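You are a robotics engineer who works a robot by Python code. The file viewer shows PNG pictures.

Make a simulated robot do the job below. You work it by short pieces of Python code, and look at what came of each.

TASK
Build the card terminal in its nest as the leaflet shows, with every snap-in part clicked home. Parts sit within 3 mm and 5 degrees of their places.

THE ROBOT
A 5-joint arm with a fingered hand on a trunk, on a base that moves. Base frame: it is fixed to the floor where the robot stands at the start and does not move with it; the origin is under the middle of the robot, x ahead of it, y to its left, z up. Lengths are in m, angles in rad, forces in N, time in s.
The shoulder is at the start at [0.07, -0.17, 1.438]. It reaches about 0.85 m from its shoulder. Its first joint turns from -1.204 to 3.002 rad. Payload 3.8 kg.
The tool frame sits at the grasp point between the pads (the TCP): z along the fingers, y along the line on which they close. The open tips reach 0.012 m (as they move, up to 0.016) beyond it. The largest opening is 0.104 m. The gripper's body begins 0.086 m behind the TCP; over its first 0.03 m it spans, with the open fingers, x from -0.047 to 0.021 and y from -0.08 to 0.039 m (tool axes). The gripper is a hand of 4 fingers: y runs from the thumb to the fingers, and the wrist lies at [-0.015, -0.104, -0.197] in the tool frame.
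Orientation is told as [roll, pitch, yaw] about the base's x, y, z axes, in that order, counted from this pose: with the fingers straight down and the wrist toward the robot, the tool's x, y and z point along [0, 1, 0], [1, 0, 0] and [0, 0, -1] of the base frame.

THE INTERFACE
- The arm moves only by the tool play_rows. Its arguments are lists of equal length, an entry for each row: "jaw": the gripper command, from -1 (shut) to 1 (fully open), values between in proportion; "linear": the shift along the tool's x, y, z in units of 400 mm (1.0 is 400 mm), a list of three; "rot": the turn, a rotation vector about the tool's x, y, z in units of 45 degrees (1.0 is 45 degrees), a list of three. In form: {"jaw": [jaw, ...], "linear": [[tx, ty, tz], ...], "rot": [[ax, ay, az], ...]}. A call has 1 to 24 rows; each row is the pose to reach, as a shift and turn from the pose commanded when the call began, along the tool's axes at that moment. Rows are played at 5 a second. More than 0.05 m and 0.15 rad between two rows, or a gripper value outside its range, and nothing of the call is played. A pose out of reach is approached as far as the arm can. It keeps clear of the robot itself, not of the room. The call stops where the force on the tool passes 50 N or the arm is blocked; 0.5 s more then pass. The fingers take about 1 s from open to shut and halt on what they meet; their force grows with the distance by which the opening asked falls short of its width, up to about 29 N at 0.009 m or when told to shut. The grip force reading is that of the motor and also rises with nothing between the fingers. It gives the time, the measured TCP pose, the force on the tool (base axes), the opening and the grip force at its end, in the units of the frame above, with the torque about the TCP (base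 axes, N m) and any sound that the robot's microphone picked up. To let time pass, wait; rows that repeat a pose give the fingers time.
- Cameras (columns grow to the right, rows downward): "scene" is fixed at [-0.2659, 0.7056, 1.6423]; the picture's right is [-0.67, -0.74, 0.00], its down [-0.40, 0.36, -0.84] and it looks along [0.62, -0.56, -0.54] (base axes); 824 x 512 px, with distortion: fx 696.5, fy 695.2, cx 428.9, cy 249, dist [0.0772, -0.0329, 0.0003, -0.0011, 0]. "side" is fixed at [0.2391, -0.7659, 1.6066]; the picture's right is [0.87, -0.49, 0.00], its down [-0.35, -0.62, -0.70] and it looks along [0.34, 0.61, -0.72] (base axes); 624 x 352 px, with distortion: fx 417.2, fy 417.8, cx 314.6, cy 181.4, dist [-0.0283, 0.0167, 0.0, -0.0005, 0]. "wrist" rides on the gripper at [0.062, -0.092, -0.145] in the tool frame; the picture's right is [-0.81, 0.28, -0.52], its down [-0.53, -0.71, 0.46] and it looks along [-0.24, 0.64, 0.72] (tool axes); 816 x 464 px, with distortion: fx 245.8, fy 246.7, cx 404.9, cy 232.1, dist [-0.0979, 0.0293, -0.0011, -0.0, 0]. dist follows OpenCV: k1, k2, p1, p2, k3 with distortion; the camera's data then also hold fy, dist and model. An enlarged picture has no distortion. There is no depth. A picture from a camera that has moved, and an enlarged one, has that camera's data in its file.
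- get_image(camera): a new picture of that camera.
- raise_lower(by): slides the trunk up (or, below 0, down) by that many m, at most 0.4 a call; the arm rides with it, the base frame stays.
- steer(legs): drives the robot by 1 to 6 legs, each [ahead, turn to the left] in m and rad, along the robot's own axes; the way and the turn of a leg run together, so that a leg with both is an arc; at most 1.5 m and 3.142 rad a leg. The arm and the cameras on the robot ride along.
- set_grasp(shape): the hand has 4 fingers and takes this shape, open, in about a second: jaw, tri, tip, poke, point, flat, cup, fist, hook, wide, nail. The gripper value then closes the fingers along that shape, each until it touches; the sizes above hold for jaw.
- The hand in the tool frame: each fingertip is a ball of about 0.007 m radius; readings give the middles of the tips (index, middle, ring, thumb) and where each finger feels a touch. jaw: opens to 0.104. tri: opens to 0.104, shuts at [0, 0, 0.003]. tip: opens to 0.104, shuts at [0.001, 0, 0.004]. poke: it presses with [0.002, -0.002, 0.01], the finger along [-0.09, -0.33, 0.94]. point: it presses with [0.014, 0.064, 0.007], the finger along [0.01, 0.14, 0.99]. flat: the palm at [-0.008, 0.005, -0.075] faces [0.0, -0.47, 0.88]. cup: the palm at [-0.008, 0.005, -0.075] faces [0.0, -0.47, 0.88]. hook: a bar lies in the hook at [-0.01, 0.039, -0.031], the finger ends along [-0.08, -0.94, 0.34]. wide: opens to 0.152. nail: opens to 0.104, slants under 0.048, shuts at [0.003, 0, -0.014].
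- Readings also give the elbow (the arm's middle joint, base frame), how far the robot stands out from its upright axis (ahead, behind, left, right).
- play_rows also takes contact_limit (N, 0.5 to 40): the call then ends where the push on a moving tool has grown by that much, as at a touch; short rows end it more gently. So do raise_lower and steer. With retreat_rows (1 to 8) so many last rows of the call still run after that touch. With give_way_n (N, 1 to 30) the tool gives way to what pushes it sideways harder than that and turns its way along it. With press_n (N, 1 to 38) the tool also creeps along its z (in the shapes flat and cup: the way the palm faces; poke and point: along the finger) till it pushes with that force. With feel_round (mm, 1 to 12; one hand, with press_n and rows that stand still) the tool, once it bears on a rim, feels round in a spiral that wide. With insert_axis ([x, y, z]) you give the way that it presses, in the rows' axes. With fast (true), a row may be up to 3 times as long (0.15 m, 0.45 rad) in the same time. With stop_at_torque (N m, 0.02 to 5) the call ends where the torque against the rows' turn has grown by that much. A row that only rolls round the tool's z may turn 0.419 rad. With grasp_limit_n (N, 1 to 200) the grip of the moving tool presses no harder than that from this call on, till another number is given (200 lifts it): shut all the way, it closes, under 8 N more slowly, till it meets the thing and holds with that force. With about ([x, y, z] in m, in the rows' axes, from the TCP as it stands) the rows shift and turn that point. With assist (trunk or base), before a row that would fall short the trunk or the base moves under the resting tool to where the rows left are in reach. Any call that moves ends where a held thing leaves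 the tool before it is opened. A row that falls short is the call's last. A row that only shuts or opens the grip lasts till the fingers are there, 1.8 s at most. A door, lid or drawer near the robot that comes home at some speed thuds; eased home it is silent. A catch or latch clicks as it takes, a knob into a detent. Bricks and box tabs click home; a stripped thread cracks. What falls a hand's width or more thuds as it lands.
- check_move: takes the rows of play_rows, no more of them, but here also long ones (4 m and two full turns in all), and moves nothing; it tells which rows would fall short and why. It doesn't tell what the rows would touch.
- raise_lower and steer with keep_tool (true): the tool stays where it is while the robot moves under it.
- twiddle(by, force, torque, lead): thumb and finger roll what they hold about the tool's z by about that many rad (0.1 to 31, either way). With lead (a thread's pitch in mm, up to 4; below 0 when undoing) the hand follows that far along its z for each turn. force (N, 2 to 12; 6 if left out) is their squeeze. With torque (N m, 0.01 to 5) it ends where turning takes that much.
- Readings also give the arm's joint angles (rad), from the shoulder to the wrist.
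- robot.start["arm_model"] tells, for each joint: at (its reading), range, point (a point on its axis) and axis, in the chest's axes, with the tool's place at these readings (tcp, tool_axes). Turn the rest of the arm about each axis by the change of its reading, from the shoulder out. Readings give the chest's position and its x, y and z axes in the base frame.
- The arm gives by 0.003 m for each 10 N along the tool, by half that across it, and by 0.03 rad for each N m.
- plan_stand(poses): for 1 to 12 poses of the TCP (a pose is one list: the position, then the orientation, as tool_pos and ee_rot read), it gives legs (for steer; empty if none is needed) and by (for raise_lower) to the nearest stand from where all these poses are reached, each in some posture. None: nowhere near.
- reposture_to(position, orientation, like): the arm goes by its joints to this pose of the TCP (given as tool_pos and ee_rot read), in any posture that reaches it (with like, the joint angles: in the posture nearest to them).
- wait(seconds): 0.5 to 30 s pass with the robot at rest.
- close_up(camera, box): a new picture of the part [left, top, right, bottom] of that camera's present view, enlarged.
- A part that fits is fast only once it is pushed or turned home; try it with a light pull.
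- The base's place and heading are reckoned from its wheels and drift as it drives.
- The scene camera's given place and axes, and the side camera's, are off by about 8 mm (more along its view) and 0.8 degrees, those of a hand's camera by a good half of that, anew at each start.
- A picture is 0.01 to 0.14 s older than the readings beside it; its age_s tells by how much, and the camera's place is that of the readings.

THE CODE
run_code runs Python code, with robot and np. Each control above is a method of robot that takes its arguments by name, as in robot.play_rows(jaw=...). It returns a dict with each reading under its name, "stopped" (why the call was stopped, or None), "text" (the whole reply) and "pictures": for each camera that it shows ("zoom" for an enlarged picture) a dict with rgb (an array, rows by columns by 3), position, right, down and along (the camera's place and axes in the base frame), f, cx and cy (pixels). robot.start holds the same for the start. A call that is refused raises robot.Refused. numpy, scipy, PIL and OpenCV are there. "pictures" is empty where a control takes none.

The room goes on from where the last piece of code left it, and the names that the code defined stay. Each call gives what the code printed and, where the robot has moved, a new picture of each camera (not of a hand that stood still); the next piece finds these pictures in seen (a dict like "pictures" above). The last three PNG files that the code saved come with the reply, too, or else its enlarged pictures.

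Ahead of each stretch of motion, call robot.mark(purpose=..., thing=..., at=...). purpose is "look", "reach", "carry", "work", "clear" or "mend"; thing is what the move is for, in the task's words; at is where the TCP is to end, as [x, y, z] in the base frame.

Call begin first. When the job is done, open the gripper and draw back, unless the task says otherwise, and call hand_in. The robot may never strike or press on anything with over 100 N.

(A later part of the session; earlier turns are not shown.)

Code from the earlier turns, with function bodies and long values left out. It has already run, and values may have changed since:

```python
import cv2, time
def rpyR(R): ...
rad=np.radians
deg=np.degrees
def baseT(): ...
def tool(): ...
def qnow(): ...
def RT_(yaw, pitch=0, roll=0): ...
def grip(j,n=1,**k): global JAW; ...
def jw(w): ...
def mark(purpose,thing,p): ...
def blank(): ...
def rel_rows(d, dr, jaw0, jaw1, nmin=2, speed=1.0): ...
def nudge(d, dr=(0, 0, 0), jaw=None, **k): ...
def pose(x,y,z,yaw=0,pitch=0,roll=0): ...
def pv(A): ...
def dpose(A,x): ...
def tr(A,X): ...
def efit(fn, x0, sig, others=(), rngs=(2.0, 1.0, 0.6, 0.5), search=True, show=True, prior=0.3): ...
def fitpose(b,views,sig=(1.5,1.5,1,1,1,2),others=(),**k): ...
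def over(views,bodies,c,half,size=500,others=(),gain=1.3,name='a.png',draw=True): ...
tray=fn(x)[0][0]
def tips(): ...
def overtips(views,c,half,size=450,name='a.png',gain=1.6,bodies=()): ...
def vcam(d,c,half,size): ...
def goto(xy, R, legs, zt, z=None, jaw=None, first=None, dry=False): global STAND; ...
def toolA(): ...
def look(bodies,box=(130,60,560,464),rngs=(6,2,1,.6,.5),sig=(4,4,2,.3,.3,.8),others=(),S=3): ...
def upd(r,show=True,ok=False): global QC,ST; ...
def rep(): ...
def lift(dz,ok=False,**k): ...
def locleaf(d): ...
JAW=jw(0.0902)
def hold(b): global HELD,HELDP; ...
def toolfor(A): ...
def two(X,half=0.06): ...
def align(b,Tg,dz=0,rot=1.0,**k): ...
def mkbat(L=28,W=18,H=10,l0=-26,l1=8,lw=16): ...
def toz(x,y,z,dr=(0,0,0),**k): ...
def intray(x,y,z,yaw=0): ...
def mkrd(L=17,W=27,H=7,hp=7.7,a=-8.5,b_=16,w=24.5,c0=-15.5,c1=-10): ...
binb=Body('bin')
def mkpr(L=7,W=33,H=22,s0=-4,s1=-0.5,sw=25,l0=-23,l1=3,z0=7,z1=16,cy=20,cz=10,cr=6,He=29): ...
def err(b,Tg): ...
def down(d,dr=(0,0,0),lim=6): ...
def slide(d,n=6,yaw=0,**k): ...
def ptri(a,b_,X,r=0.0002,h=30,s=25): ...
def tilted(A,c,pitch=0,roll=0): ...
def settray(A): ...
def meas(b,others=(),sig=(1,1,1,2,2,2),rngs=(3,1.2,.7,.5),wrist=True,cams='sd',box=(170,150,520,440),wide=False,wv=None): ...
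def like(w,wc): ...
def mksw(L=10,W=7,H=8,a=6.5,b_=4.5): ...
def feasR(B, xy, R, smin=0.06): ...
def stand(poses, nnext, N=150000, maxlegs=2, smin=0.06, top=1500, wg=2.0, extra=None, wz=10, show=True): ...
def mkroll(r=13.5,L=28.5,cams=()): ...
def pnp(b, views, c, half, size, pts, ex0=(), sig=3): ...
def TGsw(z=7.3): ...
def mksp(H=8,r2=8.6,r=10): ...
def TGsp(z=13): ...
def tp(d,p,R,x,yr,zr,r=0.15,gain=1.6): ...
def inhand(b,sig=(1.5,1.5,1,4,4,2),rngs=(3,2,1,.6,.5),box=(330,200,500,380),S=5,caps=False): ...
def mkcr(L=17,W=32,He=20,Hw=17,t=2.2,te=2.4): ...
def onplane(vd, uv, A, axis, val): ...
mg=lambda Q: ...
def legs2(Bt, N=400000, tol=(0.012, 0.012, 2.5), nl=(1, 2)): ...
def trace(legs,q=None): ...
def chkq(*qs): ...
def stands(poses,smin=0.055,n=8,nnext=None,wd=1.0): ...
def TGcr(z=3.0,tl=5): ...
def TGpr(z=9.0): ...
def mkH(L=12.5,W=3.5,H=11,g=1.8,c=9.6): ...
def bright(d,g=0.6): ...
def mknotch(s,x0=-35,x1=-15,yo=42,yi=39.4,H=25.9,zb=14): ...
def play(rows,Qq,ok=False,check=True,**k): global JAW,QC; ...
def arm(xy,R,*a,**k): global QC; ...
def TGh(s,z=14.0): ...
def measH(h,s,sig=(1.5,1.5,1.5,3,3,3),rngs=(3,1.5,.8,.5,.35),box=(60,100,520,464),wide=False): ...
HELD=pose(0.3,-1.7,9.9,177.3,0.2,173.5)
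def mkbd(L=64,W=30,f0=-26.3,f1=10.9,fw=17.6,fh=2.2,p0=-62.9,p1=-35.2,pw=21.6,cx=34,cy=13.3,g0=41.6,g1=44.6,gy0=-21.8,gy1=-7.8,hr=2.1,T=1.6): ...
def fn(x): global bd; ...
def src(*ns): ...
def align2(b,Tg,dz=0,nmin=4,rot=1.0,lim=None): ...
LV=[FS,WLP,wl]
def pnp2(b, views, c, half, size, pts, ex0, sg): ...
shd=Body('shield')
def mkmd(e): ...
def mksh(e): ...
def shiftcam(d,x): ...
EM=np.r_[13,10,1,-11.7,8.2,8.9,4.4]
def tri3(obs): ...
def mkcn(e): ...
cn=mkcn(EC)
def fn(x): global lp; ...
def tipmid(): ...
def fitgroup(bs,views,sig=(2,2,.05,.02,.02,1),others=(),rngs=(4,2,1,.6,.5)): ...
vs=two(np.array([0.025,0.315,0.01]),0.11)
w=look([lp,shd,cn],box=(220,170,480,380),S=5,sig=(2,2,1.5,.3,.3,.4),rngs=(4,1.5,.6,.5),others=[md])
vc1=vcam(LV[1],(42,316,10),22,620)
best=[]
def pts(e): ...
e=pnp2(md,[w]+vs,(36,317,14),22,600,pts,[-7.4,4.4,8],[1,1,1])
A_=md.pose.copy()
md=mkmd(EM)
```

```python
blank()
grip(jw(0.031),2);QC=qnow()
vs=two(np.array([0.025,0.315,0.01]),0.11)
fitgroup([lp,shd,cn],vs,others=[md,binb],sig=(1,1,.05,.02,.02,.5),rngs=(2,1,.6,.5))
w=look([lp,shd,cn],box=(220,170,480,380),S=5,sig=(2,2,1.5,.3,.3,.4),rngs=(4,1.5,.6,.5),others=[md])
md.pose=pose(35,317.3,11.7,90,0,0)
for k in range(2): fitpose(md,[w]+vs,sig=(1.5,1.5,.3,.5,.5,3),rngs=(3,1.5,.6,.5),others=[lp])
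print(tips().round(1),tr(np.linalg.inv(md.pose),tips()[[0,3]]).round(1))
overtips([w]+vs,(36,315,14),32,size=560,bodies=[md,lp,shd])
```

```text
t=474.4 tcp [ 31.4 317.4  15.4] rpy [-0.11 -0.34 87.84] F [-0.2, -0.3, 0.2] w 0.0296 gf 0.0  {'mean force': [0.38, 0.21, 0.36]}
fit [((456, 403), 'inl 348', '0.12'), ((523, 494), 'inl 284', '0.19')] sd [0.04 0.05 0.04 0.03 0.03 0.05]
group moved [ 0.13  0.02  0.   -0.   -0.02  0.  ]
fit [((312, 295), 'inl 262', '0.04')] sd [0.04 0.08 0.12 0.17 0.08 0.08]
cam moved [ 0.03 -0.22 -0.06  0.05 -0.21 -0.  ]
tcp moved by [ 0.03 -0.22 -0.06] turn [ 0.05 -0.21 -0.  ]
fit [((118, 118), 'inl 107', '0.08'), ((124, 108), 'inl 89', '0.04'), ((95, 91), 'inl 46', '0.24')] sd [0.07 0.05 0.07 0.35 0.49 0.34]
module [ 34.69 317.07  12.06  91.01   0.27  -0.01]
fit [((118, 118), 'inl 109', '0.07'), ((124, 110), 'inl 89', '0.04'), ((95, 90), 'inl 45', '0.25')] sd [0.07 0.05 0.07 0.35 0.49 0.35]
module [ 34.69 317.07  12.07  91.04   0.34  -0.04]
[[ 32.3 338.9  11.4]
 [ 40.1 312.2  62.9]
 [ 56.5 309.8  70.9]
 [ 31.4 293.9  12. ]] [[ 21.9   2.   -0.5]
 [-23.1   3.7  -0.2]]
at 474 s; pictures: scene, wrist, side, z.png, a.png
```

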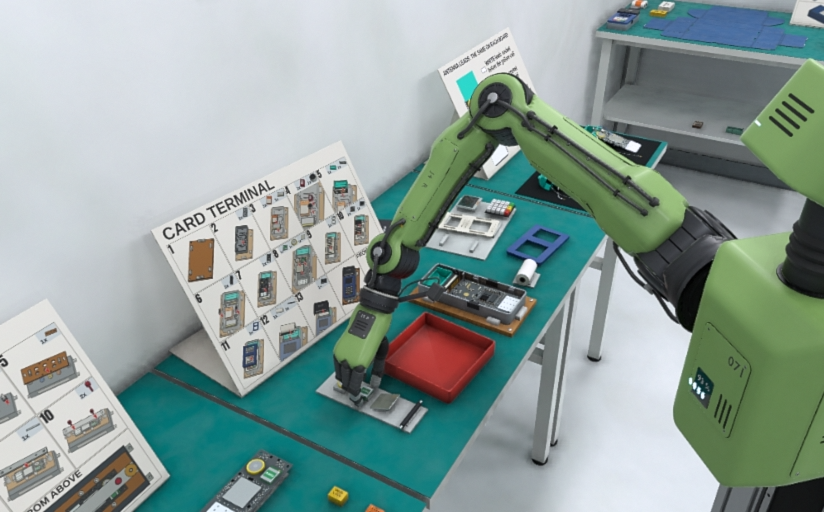

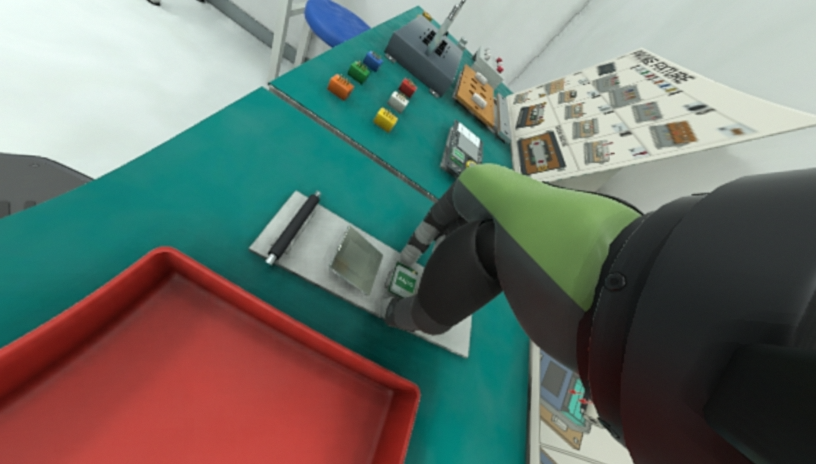

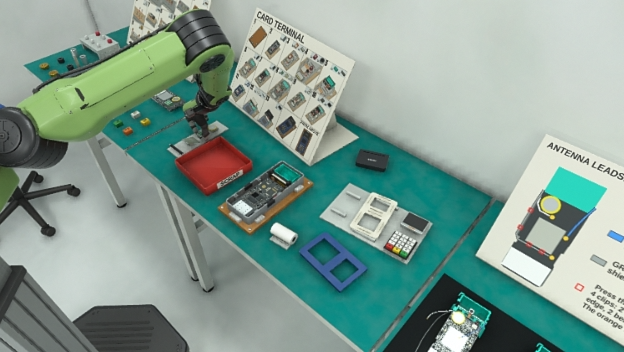

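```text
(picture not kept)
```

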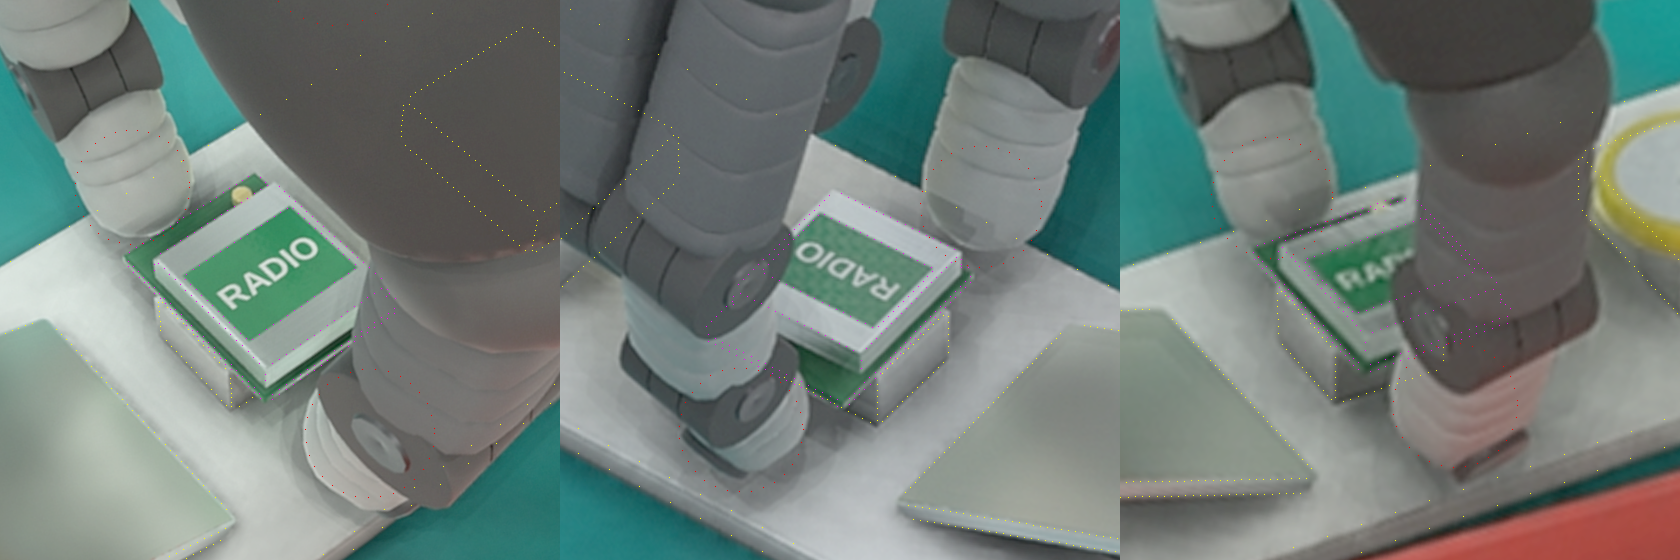

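```python
blank()
nudge([2.6,0.7,2.0],(0,0,1.5))
r=grip(-1,2,grasp_limit_n=7)
print(ST.get('touch'))
hold(md)
lift(0.02)
w=look([lp,shd,cn],box=(220,170,480,380),S=5,sig=(2,2,1.5,.3,.3,.4),rngs=(4,1.5,.6,.5),others=[md])
vs=two(np.array([0.035,0.315,0.03]),0.05)
md.pose=toolA()@HELD
for k in range(2): fitpose(md,[w]+vs[:1],sig=(1.5,1.5,1,3,3,3),rngs=(3,1.5,.6,.5),others=[lp])
hold(md);print(pv(HELD),tr(np.linalg.inv(md.pose),tips()[[0,3]]).round(1))
overtips([w]+vs,(36,315,32),32,size=560,bodies=[md,lp,shd])
```

```text
t=475.9 tcp [ 34.5 317.7  17.4] rpy [-0.17 -0.34 89.32] F [0.4, -0.9, 0.4] w 0.0296 gf 0.0  
t=477.2 tcp [ 34.5 317.7  17.6] rpy [-0.17 -0.34 89.32] F [-0.2, 0.5, 0.3] w 0.0223 gf 6.8  {'mean force': [-0.04, -0.05, 0.08]}
[[0.0001, 0.013, 0.004], None, None, [0.0009, -0.0127, 0.0042]]
t=478.2 tcp [ 34.5 317.5  35.1] rpy [-0.06 -0.34 89.32] F [-0.9, 0.6, 0.5] w 0.0222 gf 7.0  
fit [((318, 307), 'inl 291', '0.06')] sd [0.06 0.12 0.13 0.21 0.09 0.06]
cam moved [-0.54 -0.34  1.39 -0.03 -0.11  0.  ]
tcp moved by [-0.54 -0.34  1.39] turn [-0.03 -0.11  0.  ]
fit [((104, 104), 'inl 81', '0.12'), ((109, 98), 'inl 80', '0.06')] sd [0.1  0.07 0.09 0.54 0.74 0.43]
module [ 33.93 316.12  31.4   90.34  -1.61   0.26]
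fit [((104, 104), 'inl 80', '0.13'), ((109, 99), 'inl 81', '0.06')] sd [0.1  0.07 0.09 0.54 0.75 0.43]
module [ 33.94 316.13  31.4   90.32  -1.65   0.24]
[  -0.03   -1.08    5.06   89.      1.31 -179.7 ] [[ 19.5  -0.2   1. ]
 [-17.4  -0.2   2.4]]
at 478 s; pictures: scene, wrist, side, z.png, a.png
```

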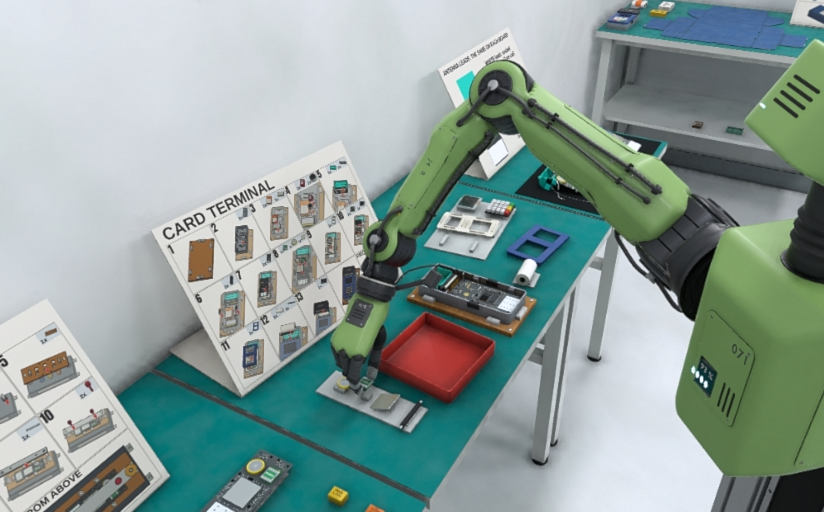

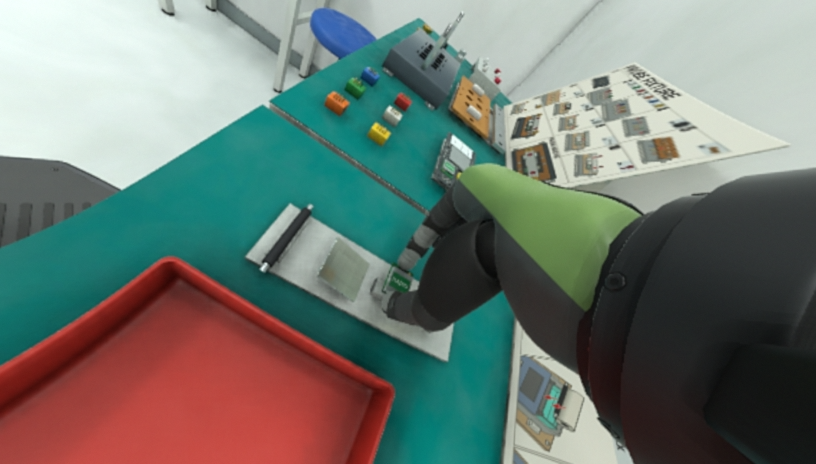

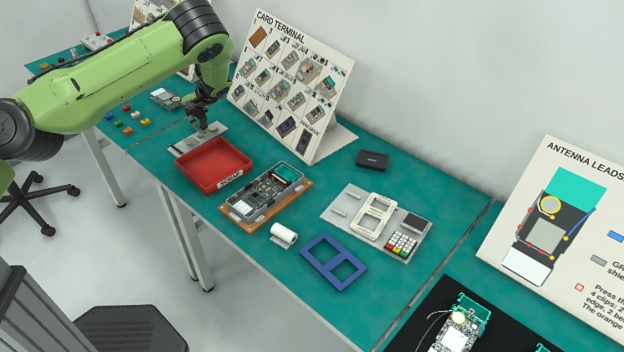

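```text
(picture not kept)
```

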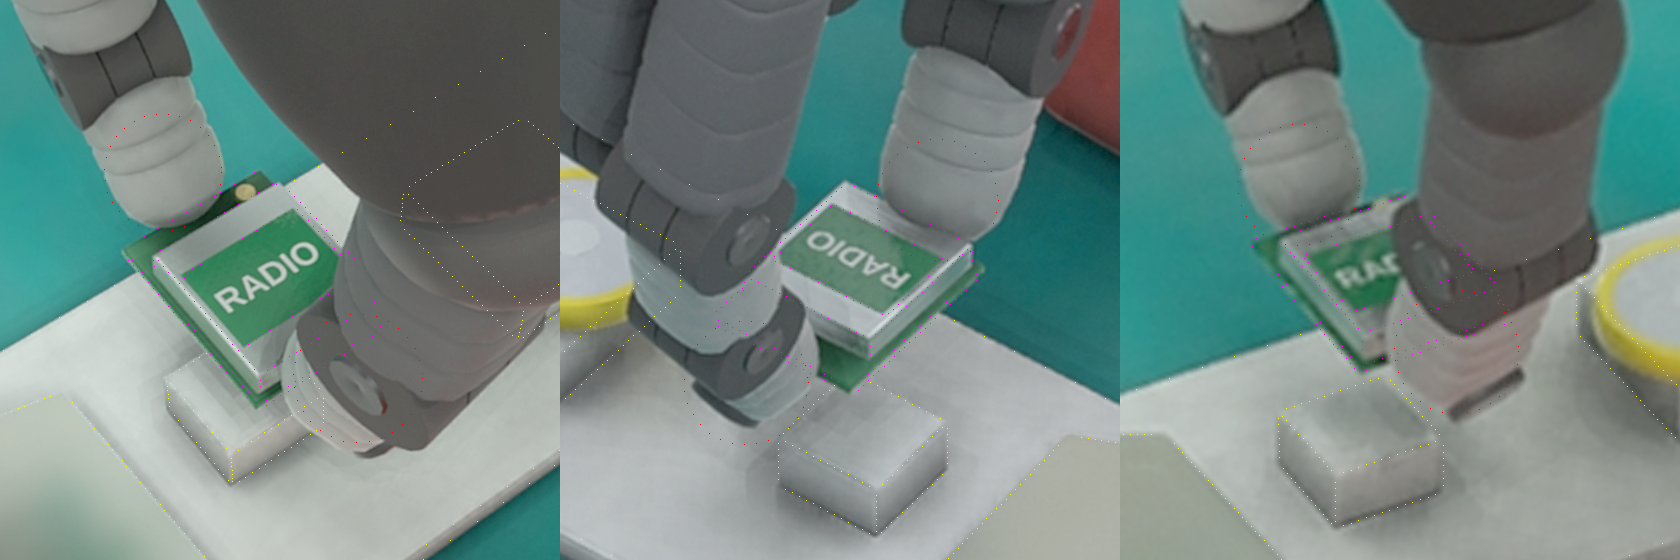

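```python
blank()
def onbd(x,y,z=1.6,yaw=0): return bd.pose@pose(x,y,z,yaw)
p,R=toolfor(onbd(34,-15));print(p,deg(rpyR(R)))
R=RT_(deg(rpyR(R))[2])
legs=[[0,rad(11)-baseT()[2]]];trace(legs)
goto(p[:2],R,legs,0.07,dry=True)
goto(p[:2],R,legs,0.07,z=0.058,first='drive')
vs=meas(md,sig=(2,2,2,2,2,2),rngs=(4,2,1,.6,.5),wide=True,box=(170,130,520,440))
print(err(md,onbd(34,-15)));hold(md);print(pv(HELD))
overtips(vs,(4,-15,42),45,size=560,bodies=[md,bd])
```

```text
[ 0.0062 -0.0141  0.0314] [-0.3766  1.5406 -0.9034]
hand track [[0.04, 0.23], [0.03, 0.15], [0.01, 0.06], [-0.02, -0.02]]
clear arm-first 0.074 drive-first 0.096 pre 0.099 z end 0.070 rows 11 q [-1.08  2.41  1.93 -0.55  2.58] via [0.06 0.33]
clear arm-first 0.074 drive-first 0.096 pre 0.099 z end 0.070 rows 11 q [-1.08  2.41  1.93 -0.55  2.58] via [0.06 0.33]
base [-0.5471  0.2402] 10.6 None
t=485.4 tcp [  6.9 -14.8  56.5] rpy [ 0.    0.06 -0.63] F [-0.2, -0.7, 0.0] w 0.021 gf 7.1  
tray [ 0.42  0.39  9.99  0.1   0.07 -0.06]
fit [((553, 469), 'inl 453', '0.04')] sd [0.05 0.05 0.07 0.08 0.06 0.02]
cam moved [ 3.87  3.91 -0.83 -0.08 -0.14  0.5 ]
tcp moved by [ 3.87  3.91 -0.83] turn [-0.08 -0.14  0.5 ]
fit [((112, 101), 'inl 91', '0.07'), ((123, 104), 'inl 91', '0.09'), ((103, 102), 'inl 61', '0.20')] sd [0.09 0.07 0.08 0.5  0.61 0.43]
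module [ 10.   -13.24  48.34   1.33  -3.77  -1.06]
in shell [  9.51 -13.69  38.35   1.23  -3.84  -1.  ]
[ 4.98  0.88 21.99 -0.97 -4.02  1.2 ]
[ -2.31  -0.73   7.3   88.54   3.82 178.94]
at 485 s; pictures: scene, wrist, side, z.png, a.png
```

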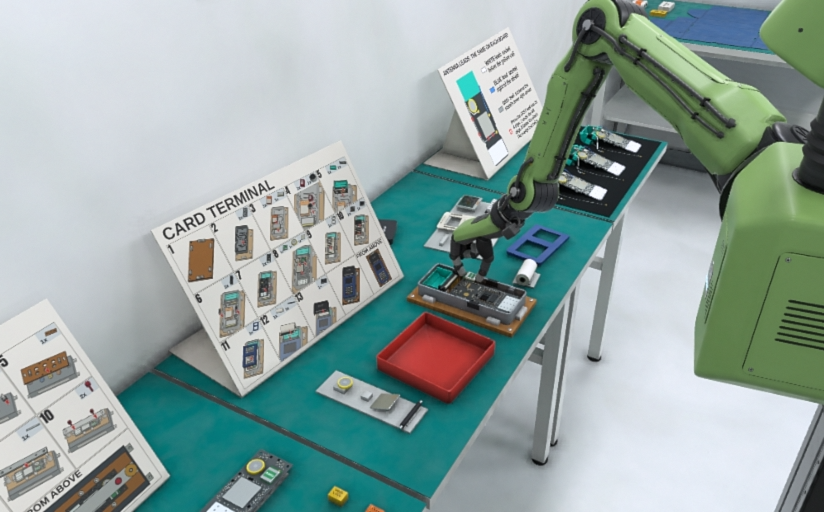

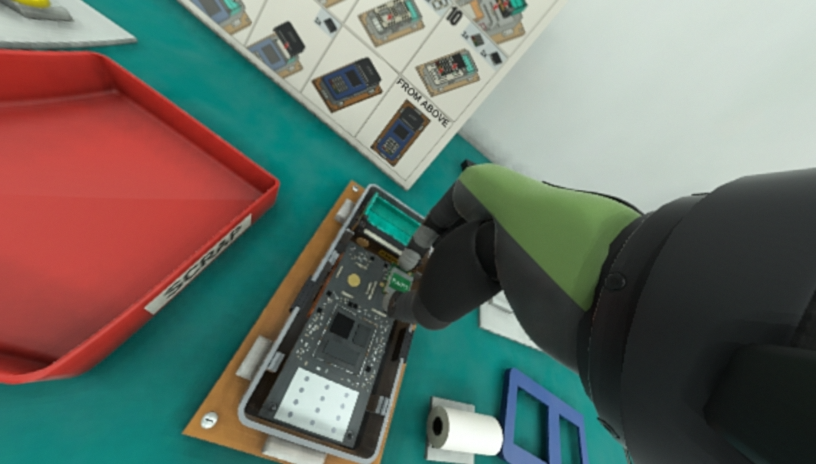

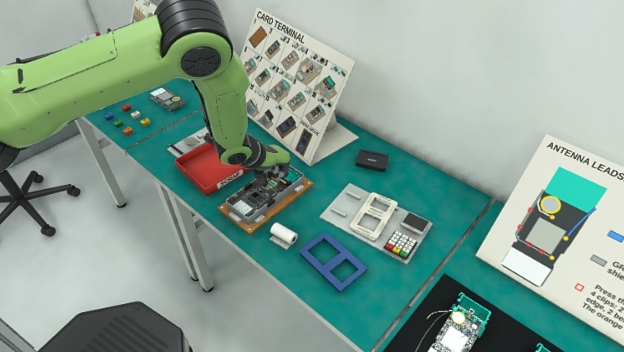

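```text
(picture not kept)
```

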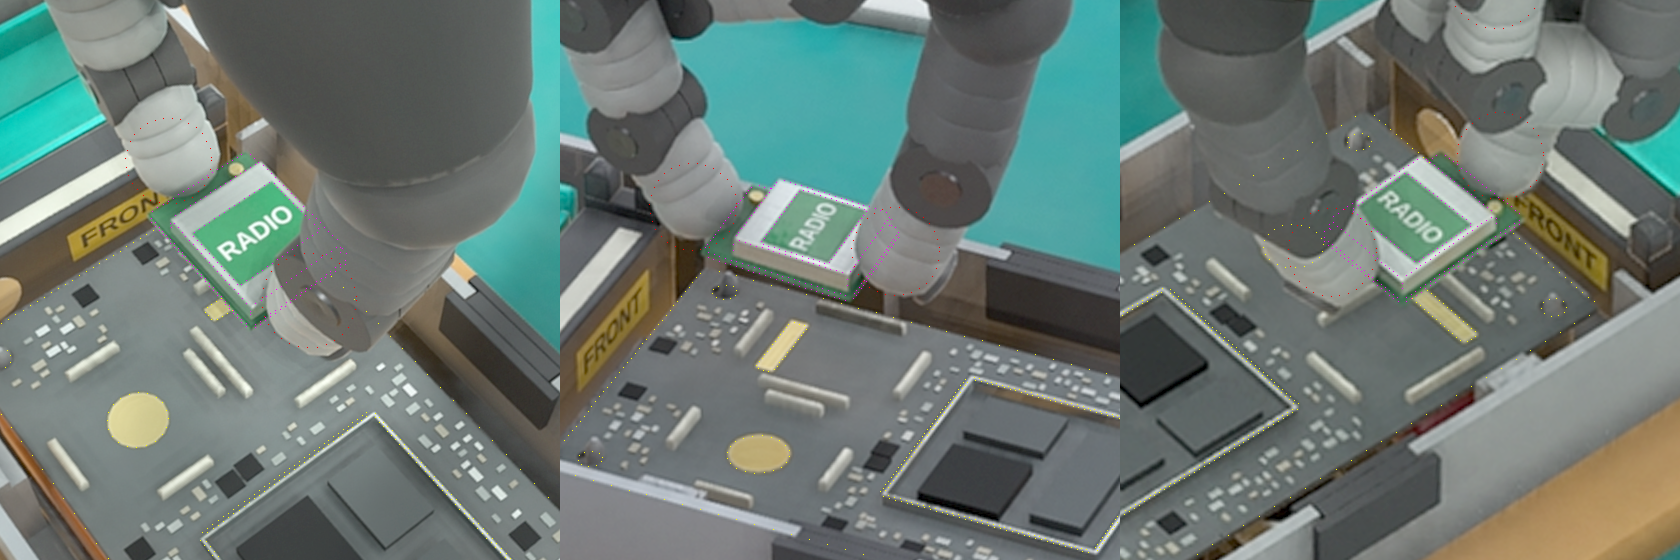

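```python
blank()
align2(md,onbd(34,-15),dz=7.2,nmin=3,lim=3)
vs=meas(md,sig=(1,1,1.5,2,2,2),rngs=(3,1.5,.6,.5),box=(170,130,520,440))
print(err(md,onbd(34,-15)),ST.get('touch'));hold(md);print(pv(HELD))
overtips(vs,(4,-15,32),35,size=560,bodies=[md,bd])
```

```text
align by [ -4.42  -1.03 -14.82] [ 0.97  4.02 -1.2 ]
t=487.0 tcp [  6.  -11.8  41.7] rpy [ 0.97  3.9  -1.62] F [-0.2, 0.7, -0.5] w 0.0218 gf 6.9  
tray [ 0.43  0.39  9.99  0.1   0.07 -0.06]
fit [((570, 532), 'inl 475', '0.03')] sd [0.04 0.04 0.06 0.08 0.06 0.03]
cam moved [ 0.23 -0.23  1.17 -0.07 -0.12  0.06]
tcp moved by [ 0.23 -0.23  1.17] turn [-0.07 -0.12  0.06]
fit [((82, 80), 'inl 80', '0.09'), ((98, 83), 'inl 63', '0.10'), ((113, 112), 'inl 70', '0.12')] sd [0.08 0.08 0.08 0.57 0.62 0.42]
module [  4.66 -14.22  34.1    0.06  -0.01   1.25]
in shell [  4.18 -14.64  24.1   -0.04  -0.09   1.31]
[-0.36 -0.09  7.75  1.29 -0.25 -0.05] [[0.0001, 0.0134, 0.0045], None, None, [0.0007, -0.0131, 0.005]]
[  -2.4    -0.88    8.85   88.32    3.88 -179.83]
at 487 s; pictures: scene, wrist, side, z.png, a.png
```

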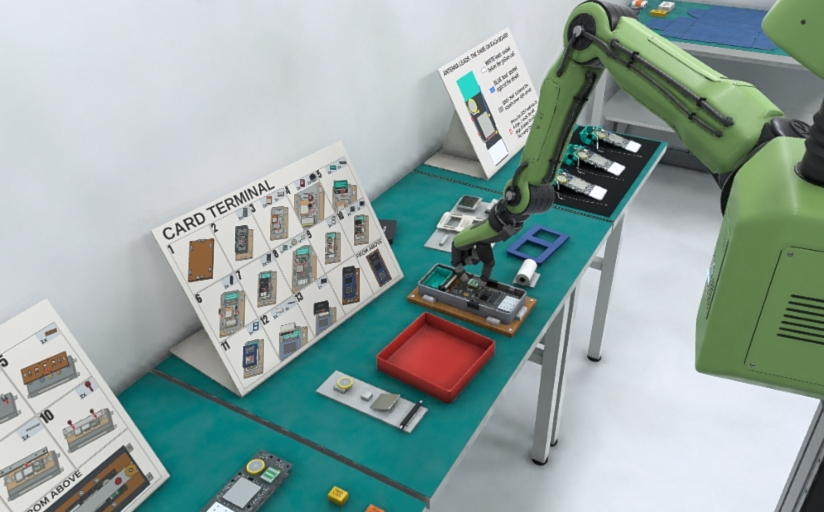

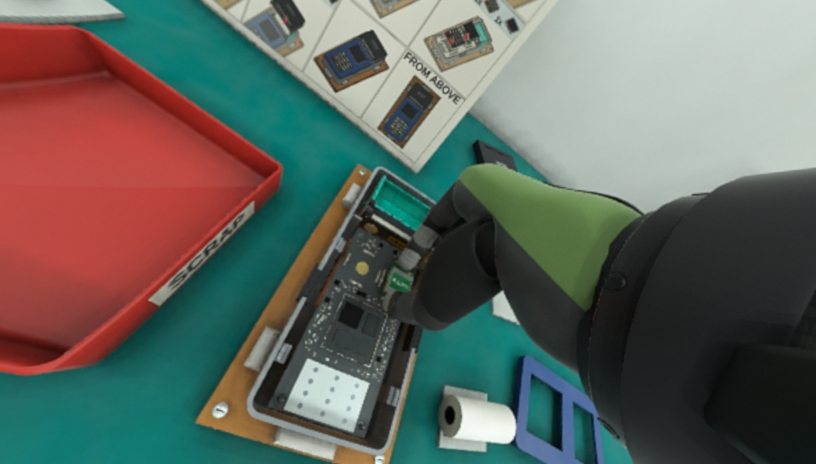

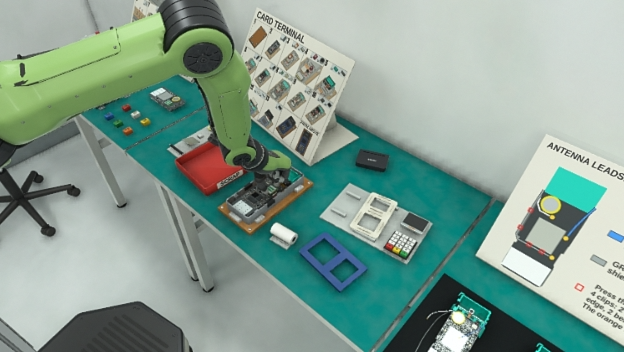

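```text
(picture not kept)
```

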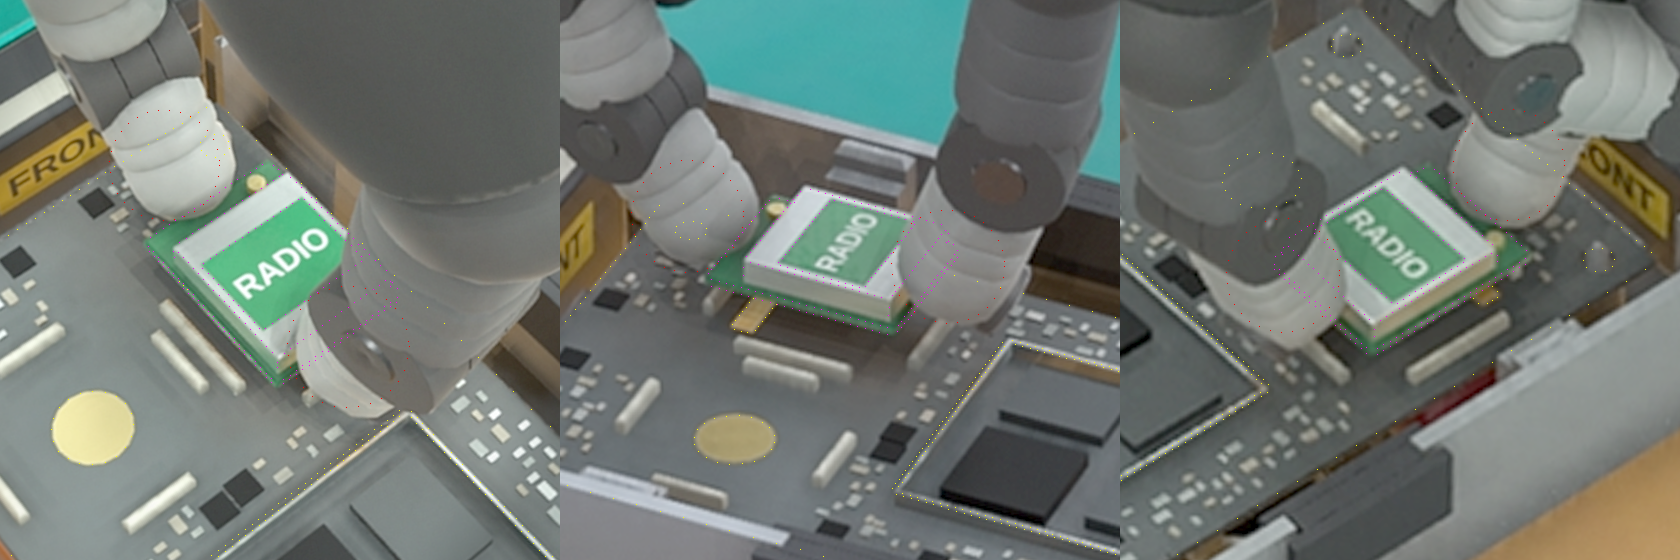

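```python
blank()
r=lift(-0.0045,ok=True,contact_limit=1.5)
md.pose=toolA()@HELD
vs=meas(md,sig=(1,1,1.5,2,2,2),rngs=(3,1.5,.6,.5),box=(170,130,520,440))
print(err(md,onbd(34,-15)),ST.get('touch'));hold(md);print(pv(HELD))
overtips(vs,(4,-15,30),35,size=560,bodies=[md,bd])
```

```text
t=488.2 tcp [  6.5 -12.3  39.3] rpy [ 0.74  4.01 -1.78] F [2.0, 0.9, 1.2] w 0.0196 gf 7.0 the force on the tool changed by as much as was asked; the commanded pose is now the measured one 
tray [-0.36  0.38  9.98  0.05  0.07 -0.06]
fit [((556, 507), 'inl 461', '0.03')] sd [0.04 0.03 0.06 0.08 0.06 0.03]
cam moved [-0.29  0.37 -0.81 -0.11 -0.14 -0.11]
tcp moved by [-0.29  0.37 -0.81] turn [-0.11 -0.14 -0.11]
fit [((72, 59), 'inl 45', '0.09'), ((87, 68), 'inl 39', '0.18'), ((98, 87), 'inl 46', '0.24')] sd [0.12 0.11 0.11 0.81 0.97 0.64]
module [  5.89 -14.12  30.    -0.62  -1.77  -0.48]
in shell [  6.21 -14.53  20.01  -0.67  -1.84  -0.42]
[ 1.66  0.02  3.65 -0.45 -2.01 -0.68] [[-0.0002, 0.0104, 0.0045], None, None, [-0.0054, -0.0152, 0.01]]
[ -2.29   0.33   8.47  88.64   5.77 178.68]
at 488 s; pictures: scene, wrist, side, z.png, a.png
```

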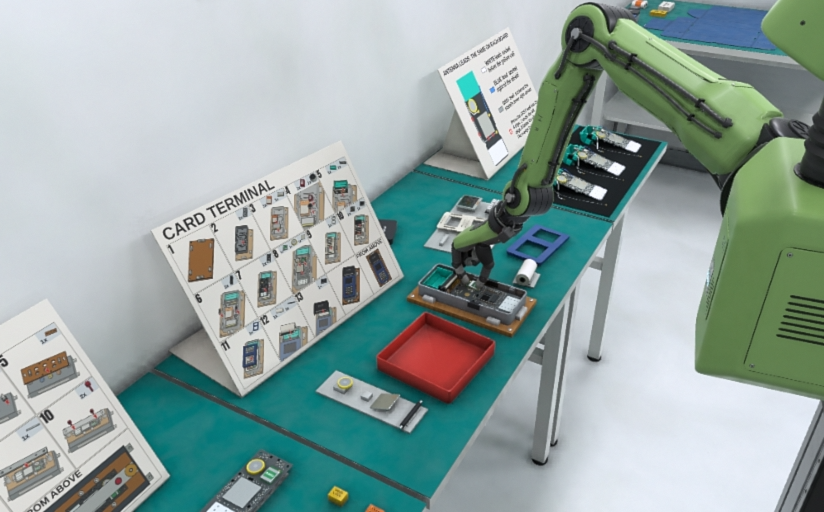

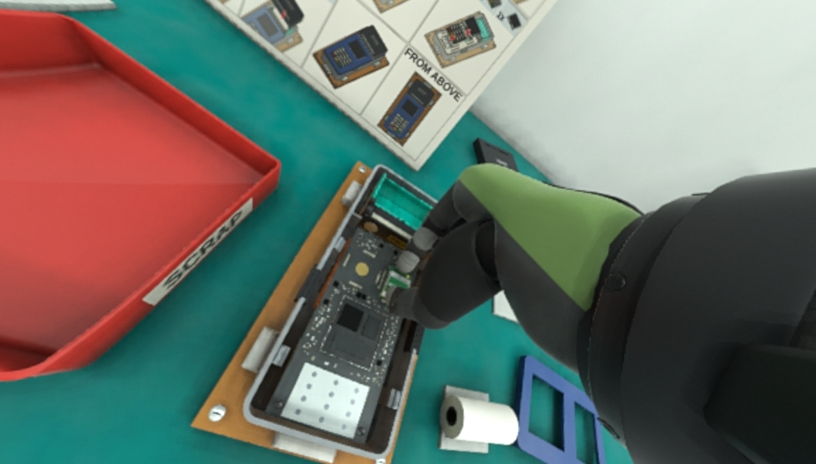

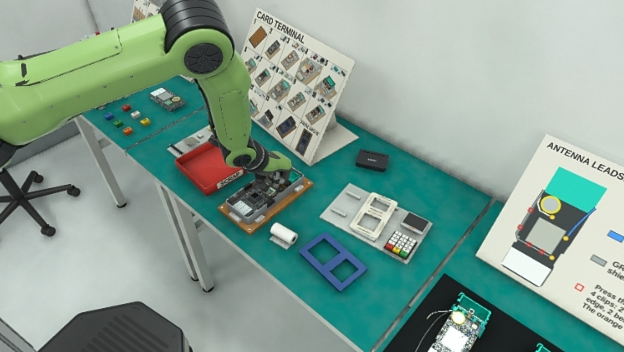

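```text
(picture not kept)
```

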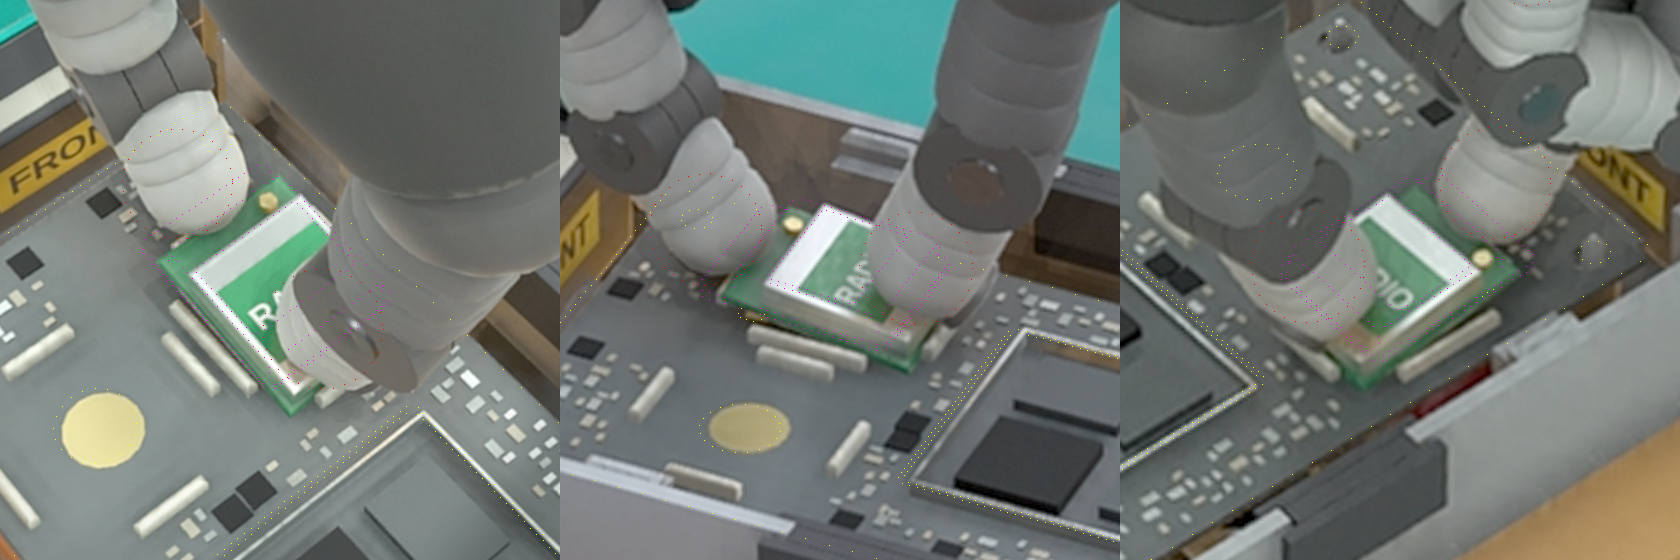

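```python
blank()
grip(jw(0.029),2);hold(None);QC=qnow()
md.pose=onbd(34,-15)
vs=meas(md,sig=(.7,.7,1,2,3,2),rngs=(2,1.2,.6,.5),box=(170,130,520,440))
print(err(md,onbd(34,-15)),ST.get('touch'))
print(tr(np.linalg.inv(bd.pose),tips()).round(1))
overtips(vs,(4,-15,30),35,size=560,bodies=[md,bd])
```

```text
t=489.3 tcp [  6.9 -11.5  38.7] rpy [ 0.74  4.01 -1.9 ] F [-1.1, 0.2, 1.4] w 0.0287 gf 0.1  {'mean force': [0.54, -0.09, 0.66]}
tray [-0.33  0.43  9.98  0.07  0.07 -0.06]
fit [((559, 520), 'inl 466', '0.03')] sd [0.04 0.03 0.06 0.08 0.06 0.02]
cam moved [-0.17 -0.94  0.02 -0.07 -0.11  0.03]
tcp moved by [-0.17 -0.94  0.02] turn [-0.07 -0.11  0.03]
fit [((89, 82), 'inl 67', '0.08'), ((118, 113), 'inl 87', '0.16'), ((127, 117), 'inl 69', '0.17')] sd [0.08 0.09 0.09 0.62 0.57 0.43]
module [  2.83 -14.29  26.65   0.01   0.25  -0.28]
in shell [  3.12 -14.74  16.66  -0.05   0.18  -0.22]
[-1.43 -0.2   0.31 -0.24  0.01 -0.05] [[0.0022, 0.0217, 0.0115], None, None, None]
[[ 56.4 -14.3  10.3]
 [ 38.4 -21.7  72.3]
 [ 34.8 -38.7  80. ]
 [ 16.6 -13.3  14. ]]
at 489 s; pictures: scene, wrist, side, z.png, a.png
```

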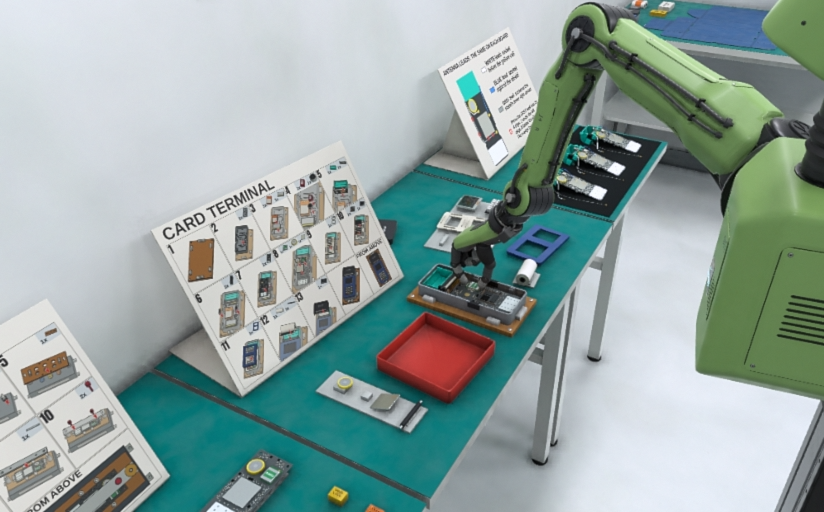

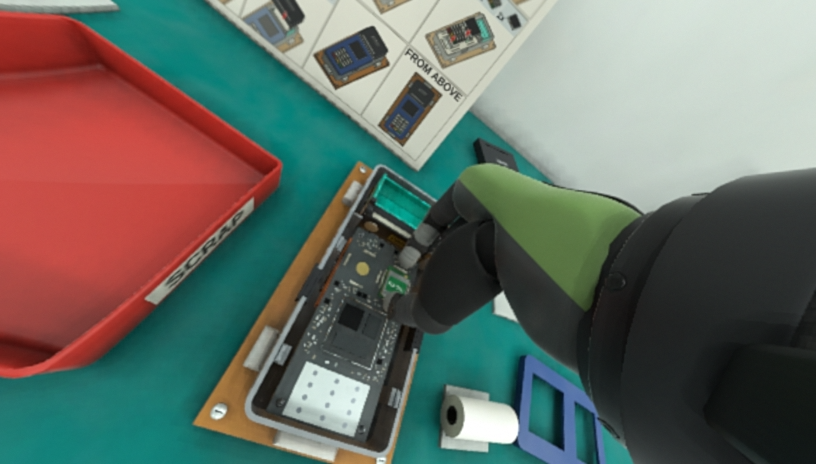

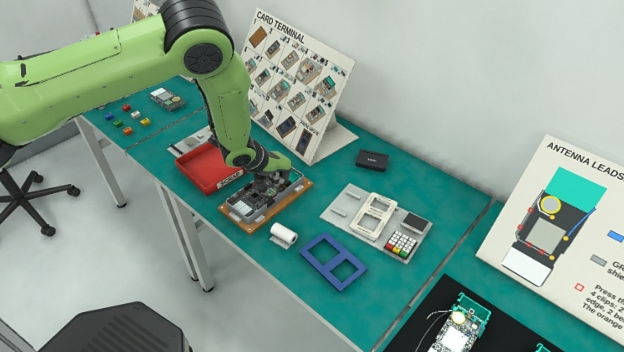

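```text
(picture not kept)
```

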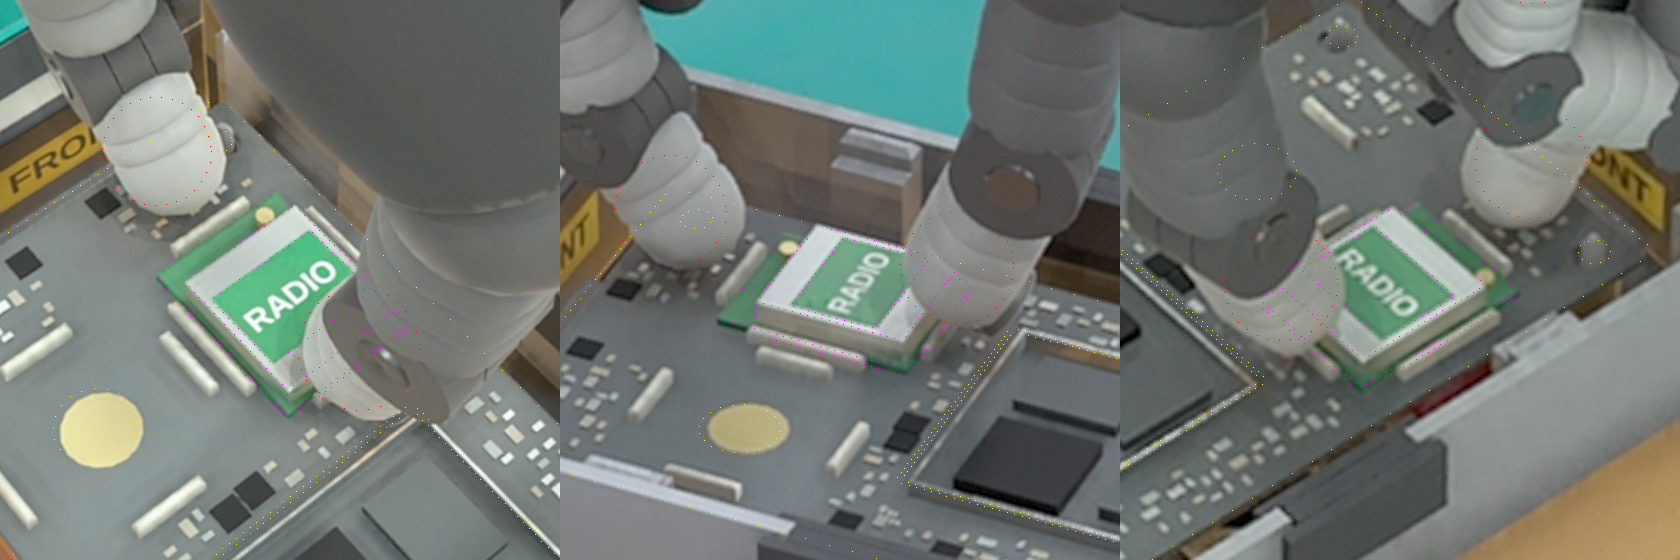

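```python
blank()
fitpose(bd,vs,sig=(1,.7,.1,.1,.1,.3),rngs=(2,1,.6,.5),others=[tray,md]);print(err(md,onbd(34,-15)))
tg=tr(md.pose,np.array([[-1.7,0,4.4]]))[0]
mark('work','radio module',tg/1e3+[0,0,0.012])
lift(0.009)
p=tool()[0]*1e3;R=RT_(-1)
rows,dz,Qq=rel_rows((tg-p)/1e3,cv2.Rodrigues(R@tool()[1].T)[0].ravel(),JAW,-1,nmin=4);print(dz)
if dz.min()<-0.002: lift(-dz.min()-0.001)
play(rows,Qq,grasp_limit_n=15);rep()
print(tr(np.linalg.inv(md.pose),tips()).round(1))
```

```text
fit [((460, 432), 'inl 401', '0.07'), ((360, 346), 'inl 234', '0.16'), ((379, 365), 'inl 219', '0.20')] sd [0.02 0.03 0.04 0.09 0.06 0.05]
board [-30.66   0.64  24.8    0.03   0.32   0.  ]
[-0.53  0.05  0.44 -0.28 -0.08 -0.02]
t=490.2 tcp [  7.1 -13.5  47.8] rpy [ 0.74  3.9  -1.82] F [0.7, -0.3, 0.6] w 0.03 gf 0.0  
[0.     0.0029 0.0096 0.0165 0.0198]
t=491.5 tcp [ -1.4 -12.3  67.3] rpy [ 0.06  0.17 -0.84] F [-0.4, -0.9, -0.2] w 0.0012 gf 0.4  
[[  3.3   2.7  36.4]
 [ -8.   -7.5  87.5]
 [-11.9 -22.7  95.4]
 [-12.3   2.4  37.9]]
at 491 s; pictures: scene, wrist, side, z.png
```

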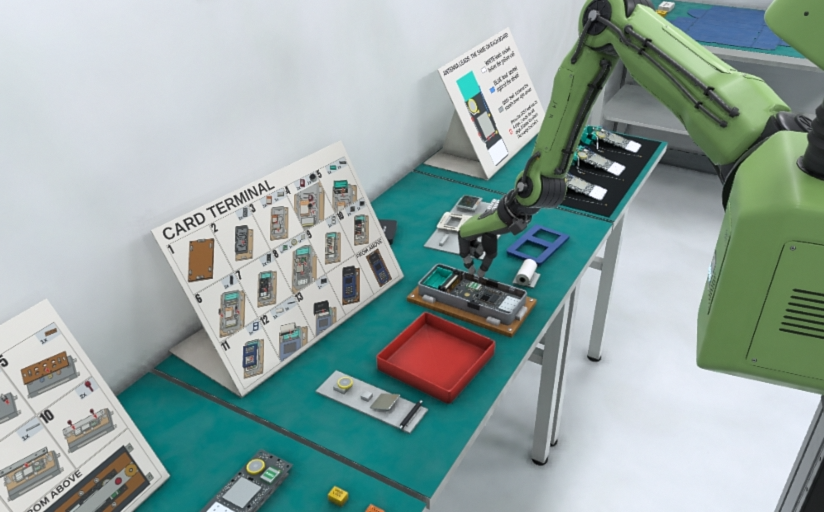

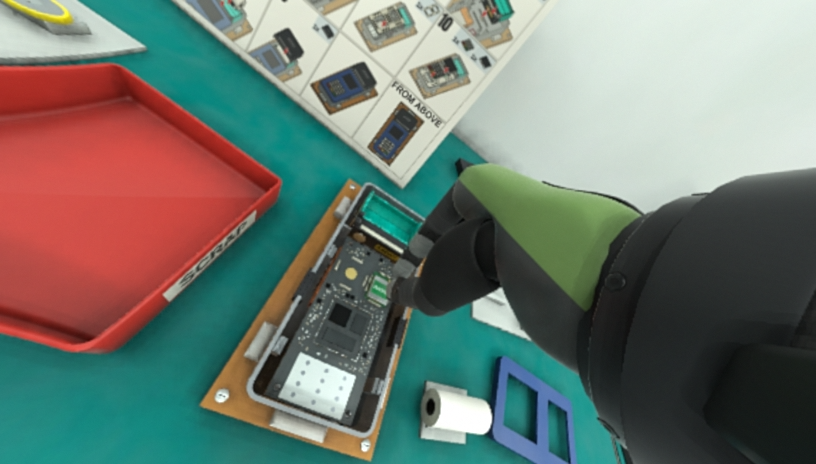

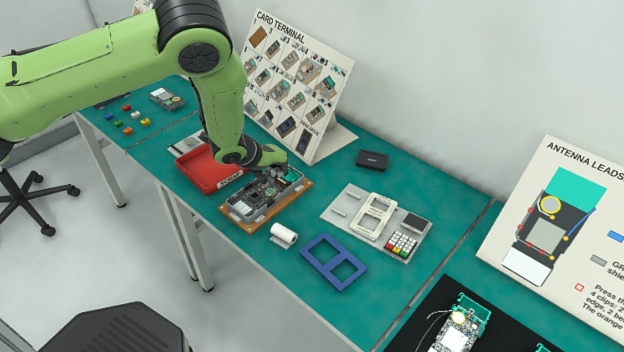

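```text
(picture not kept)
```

```python
blank()
vs=meas(None,box=(170,130,520,440))
t=tr(np.linalg.inv(md.pose),tipmid()[None])[0];print(t.round(1))
d=np.array([-1.7-t[0],-t[1],0]);d[:2]*=np.hypot(*d[:2])>1.8
r=down([d[0],d[1],-(t[2]-4.4-8)-5],lim=8)
print(ST.get('touch'))
```

```text
tray [-0.35  0.43  9.99  0.07  0.07 -0.05]
fit [((624, 607), 'inl 530', '0.05')] sd [0.05 0.06 0.07 0.08 0.05 0.03]
cam moved [-0.41  1.41  0.44  0.06 -0.15 -0.05]
tcp moved by [-0.41  1.41  0.44] turn [ 0.06 -0.15 -0.05]
[-4.9  3.9 37.6]
>> ['heard: snap']
t=495.0 tcp [  4.  -16.2  42. ] rpy [ 0.   -0.34 -1.07] F [0.8, -0.1, 0.9] w 0.0003 gf 15.2 the force on the tool changed by as much as was asked; the commanded pose is now the measured one {'heard': 'snap'}
None
at 495 s; pictures: scene, wrist, side, z.png
```

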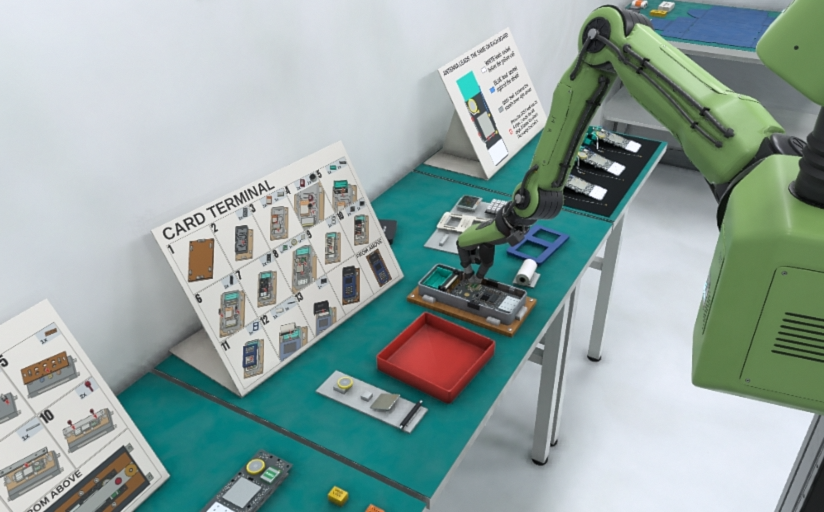

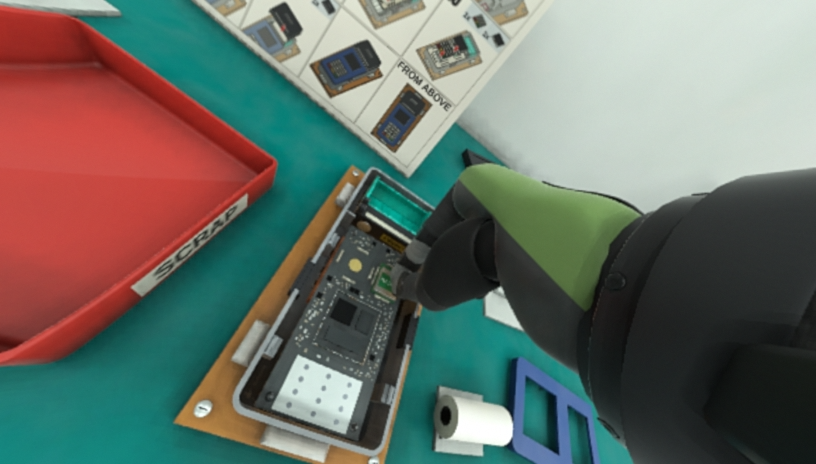

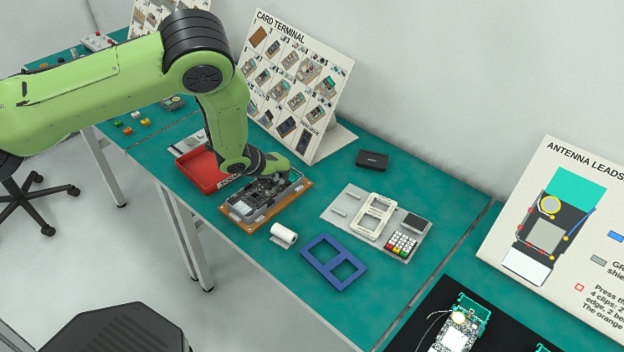

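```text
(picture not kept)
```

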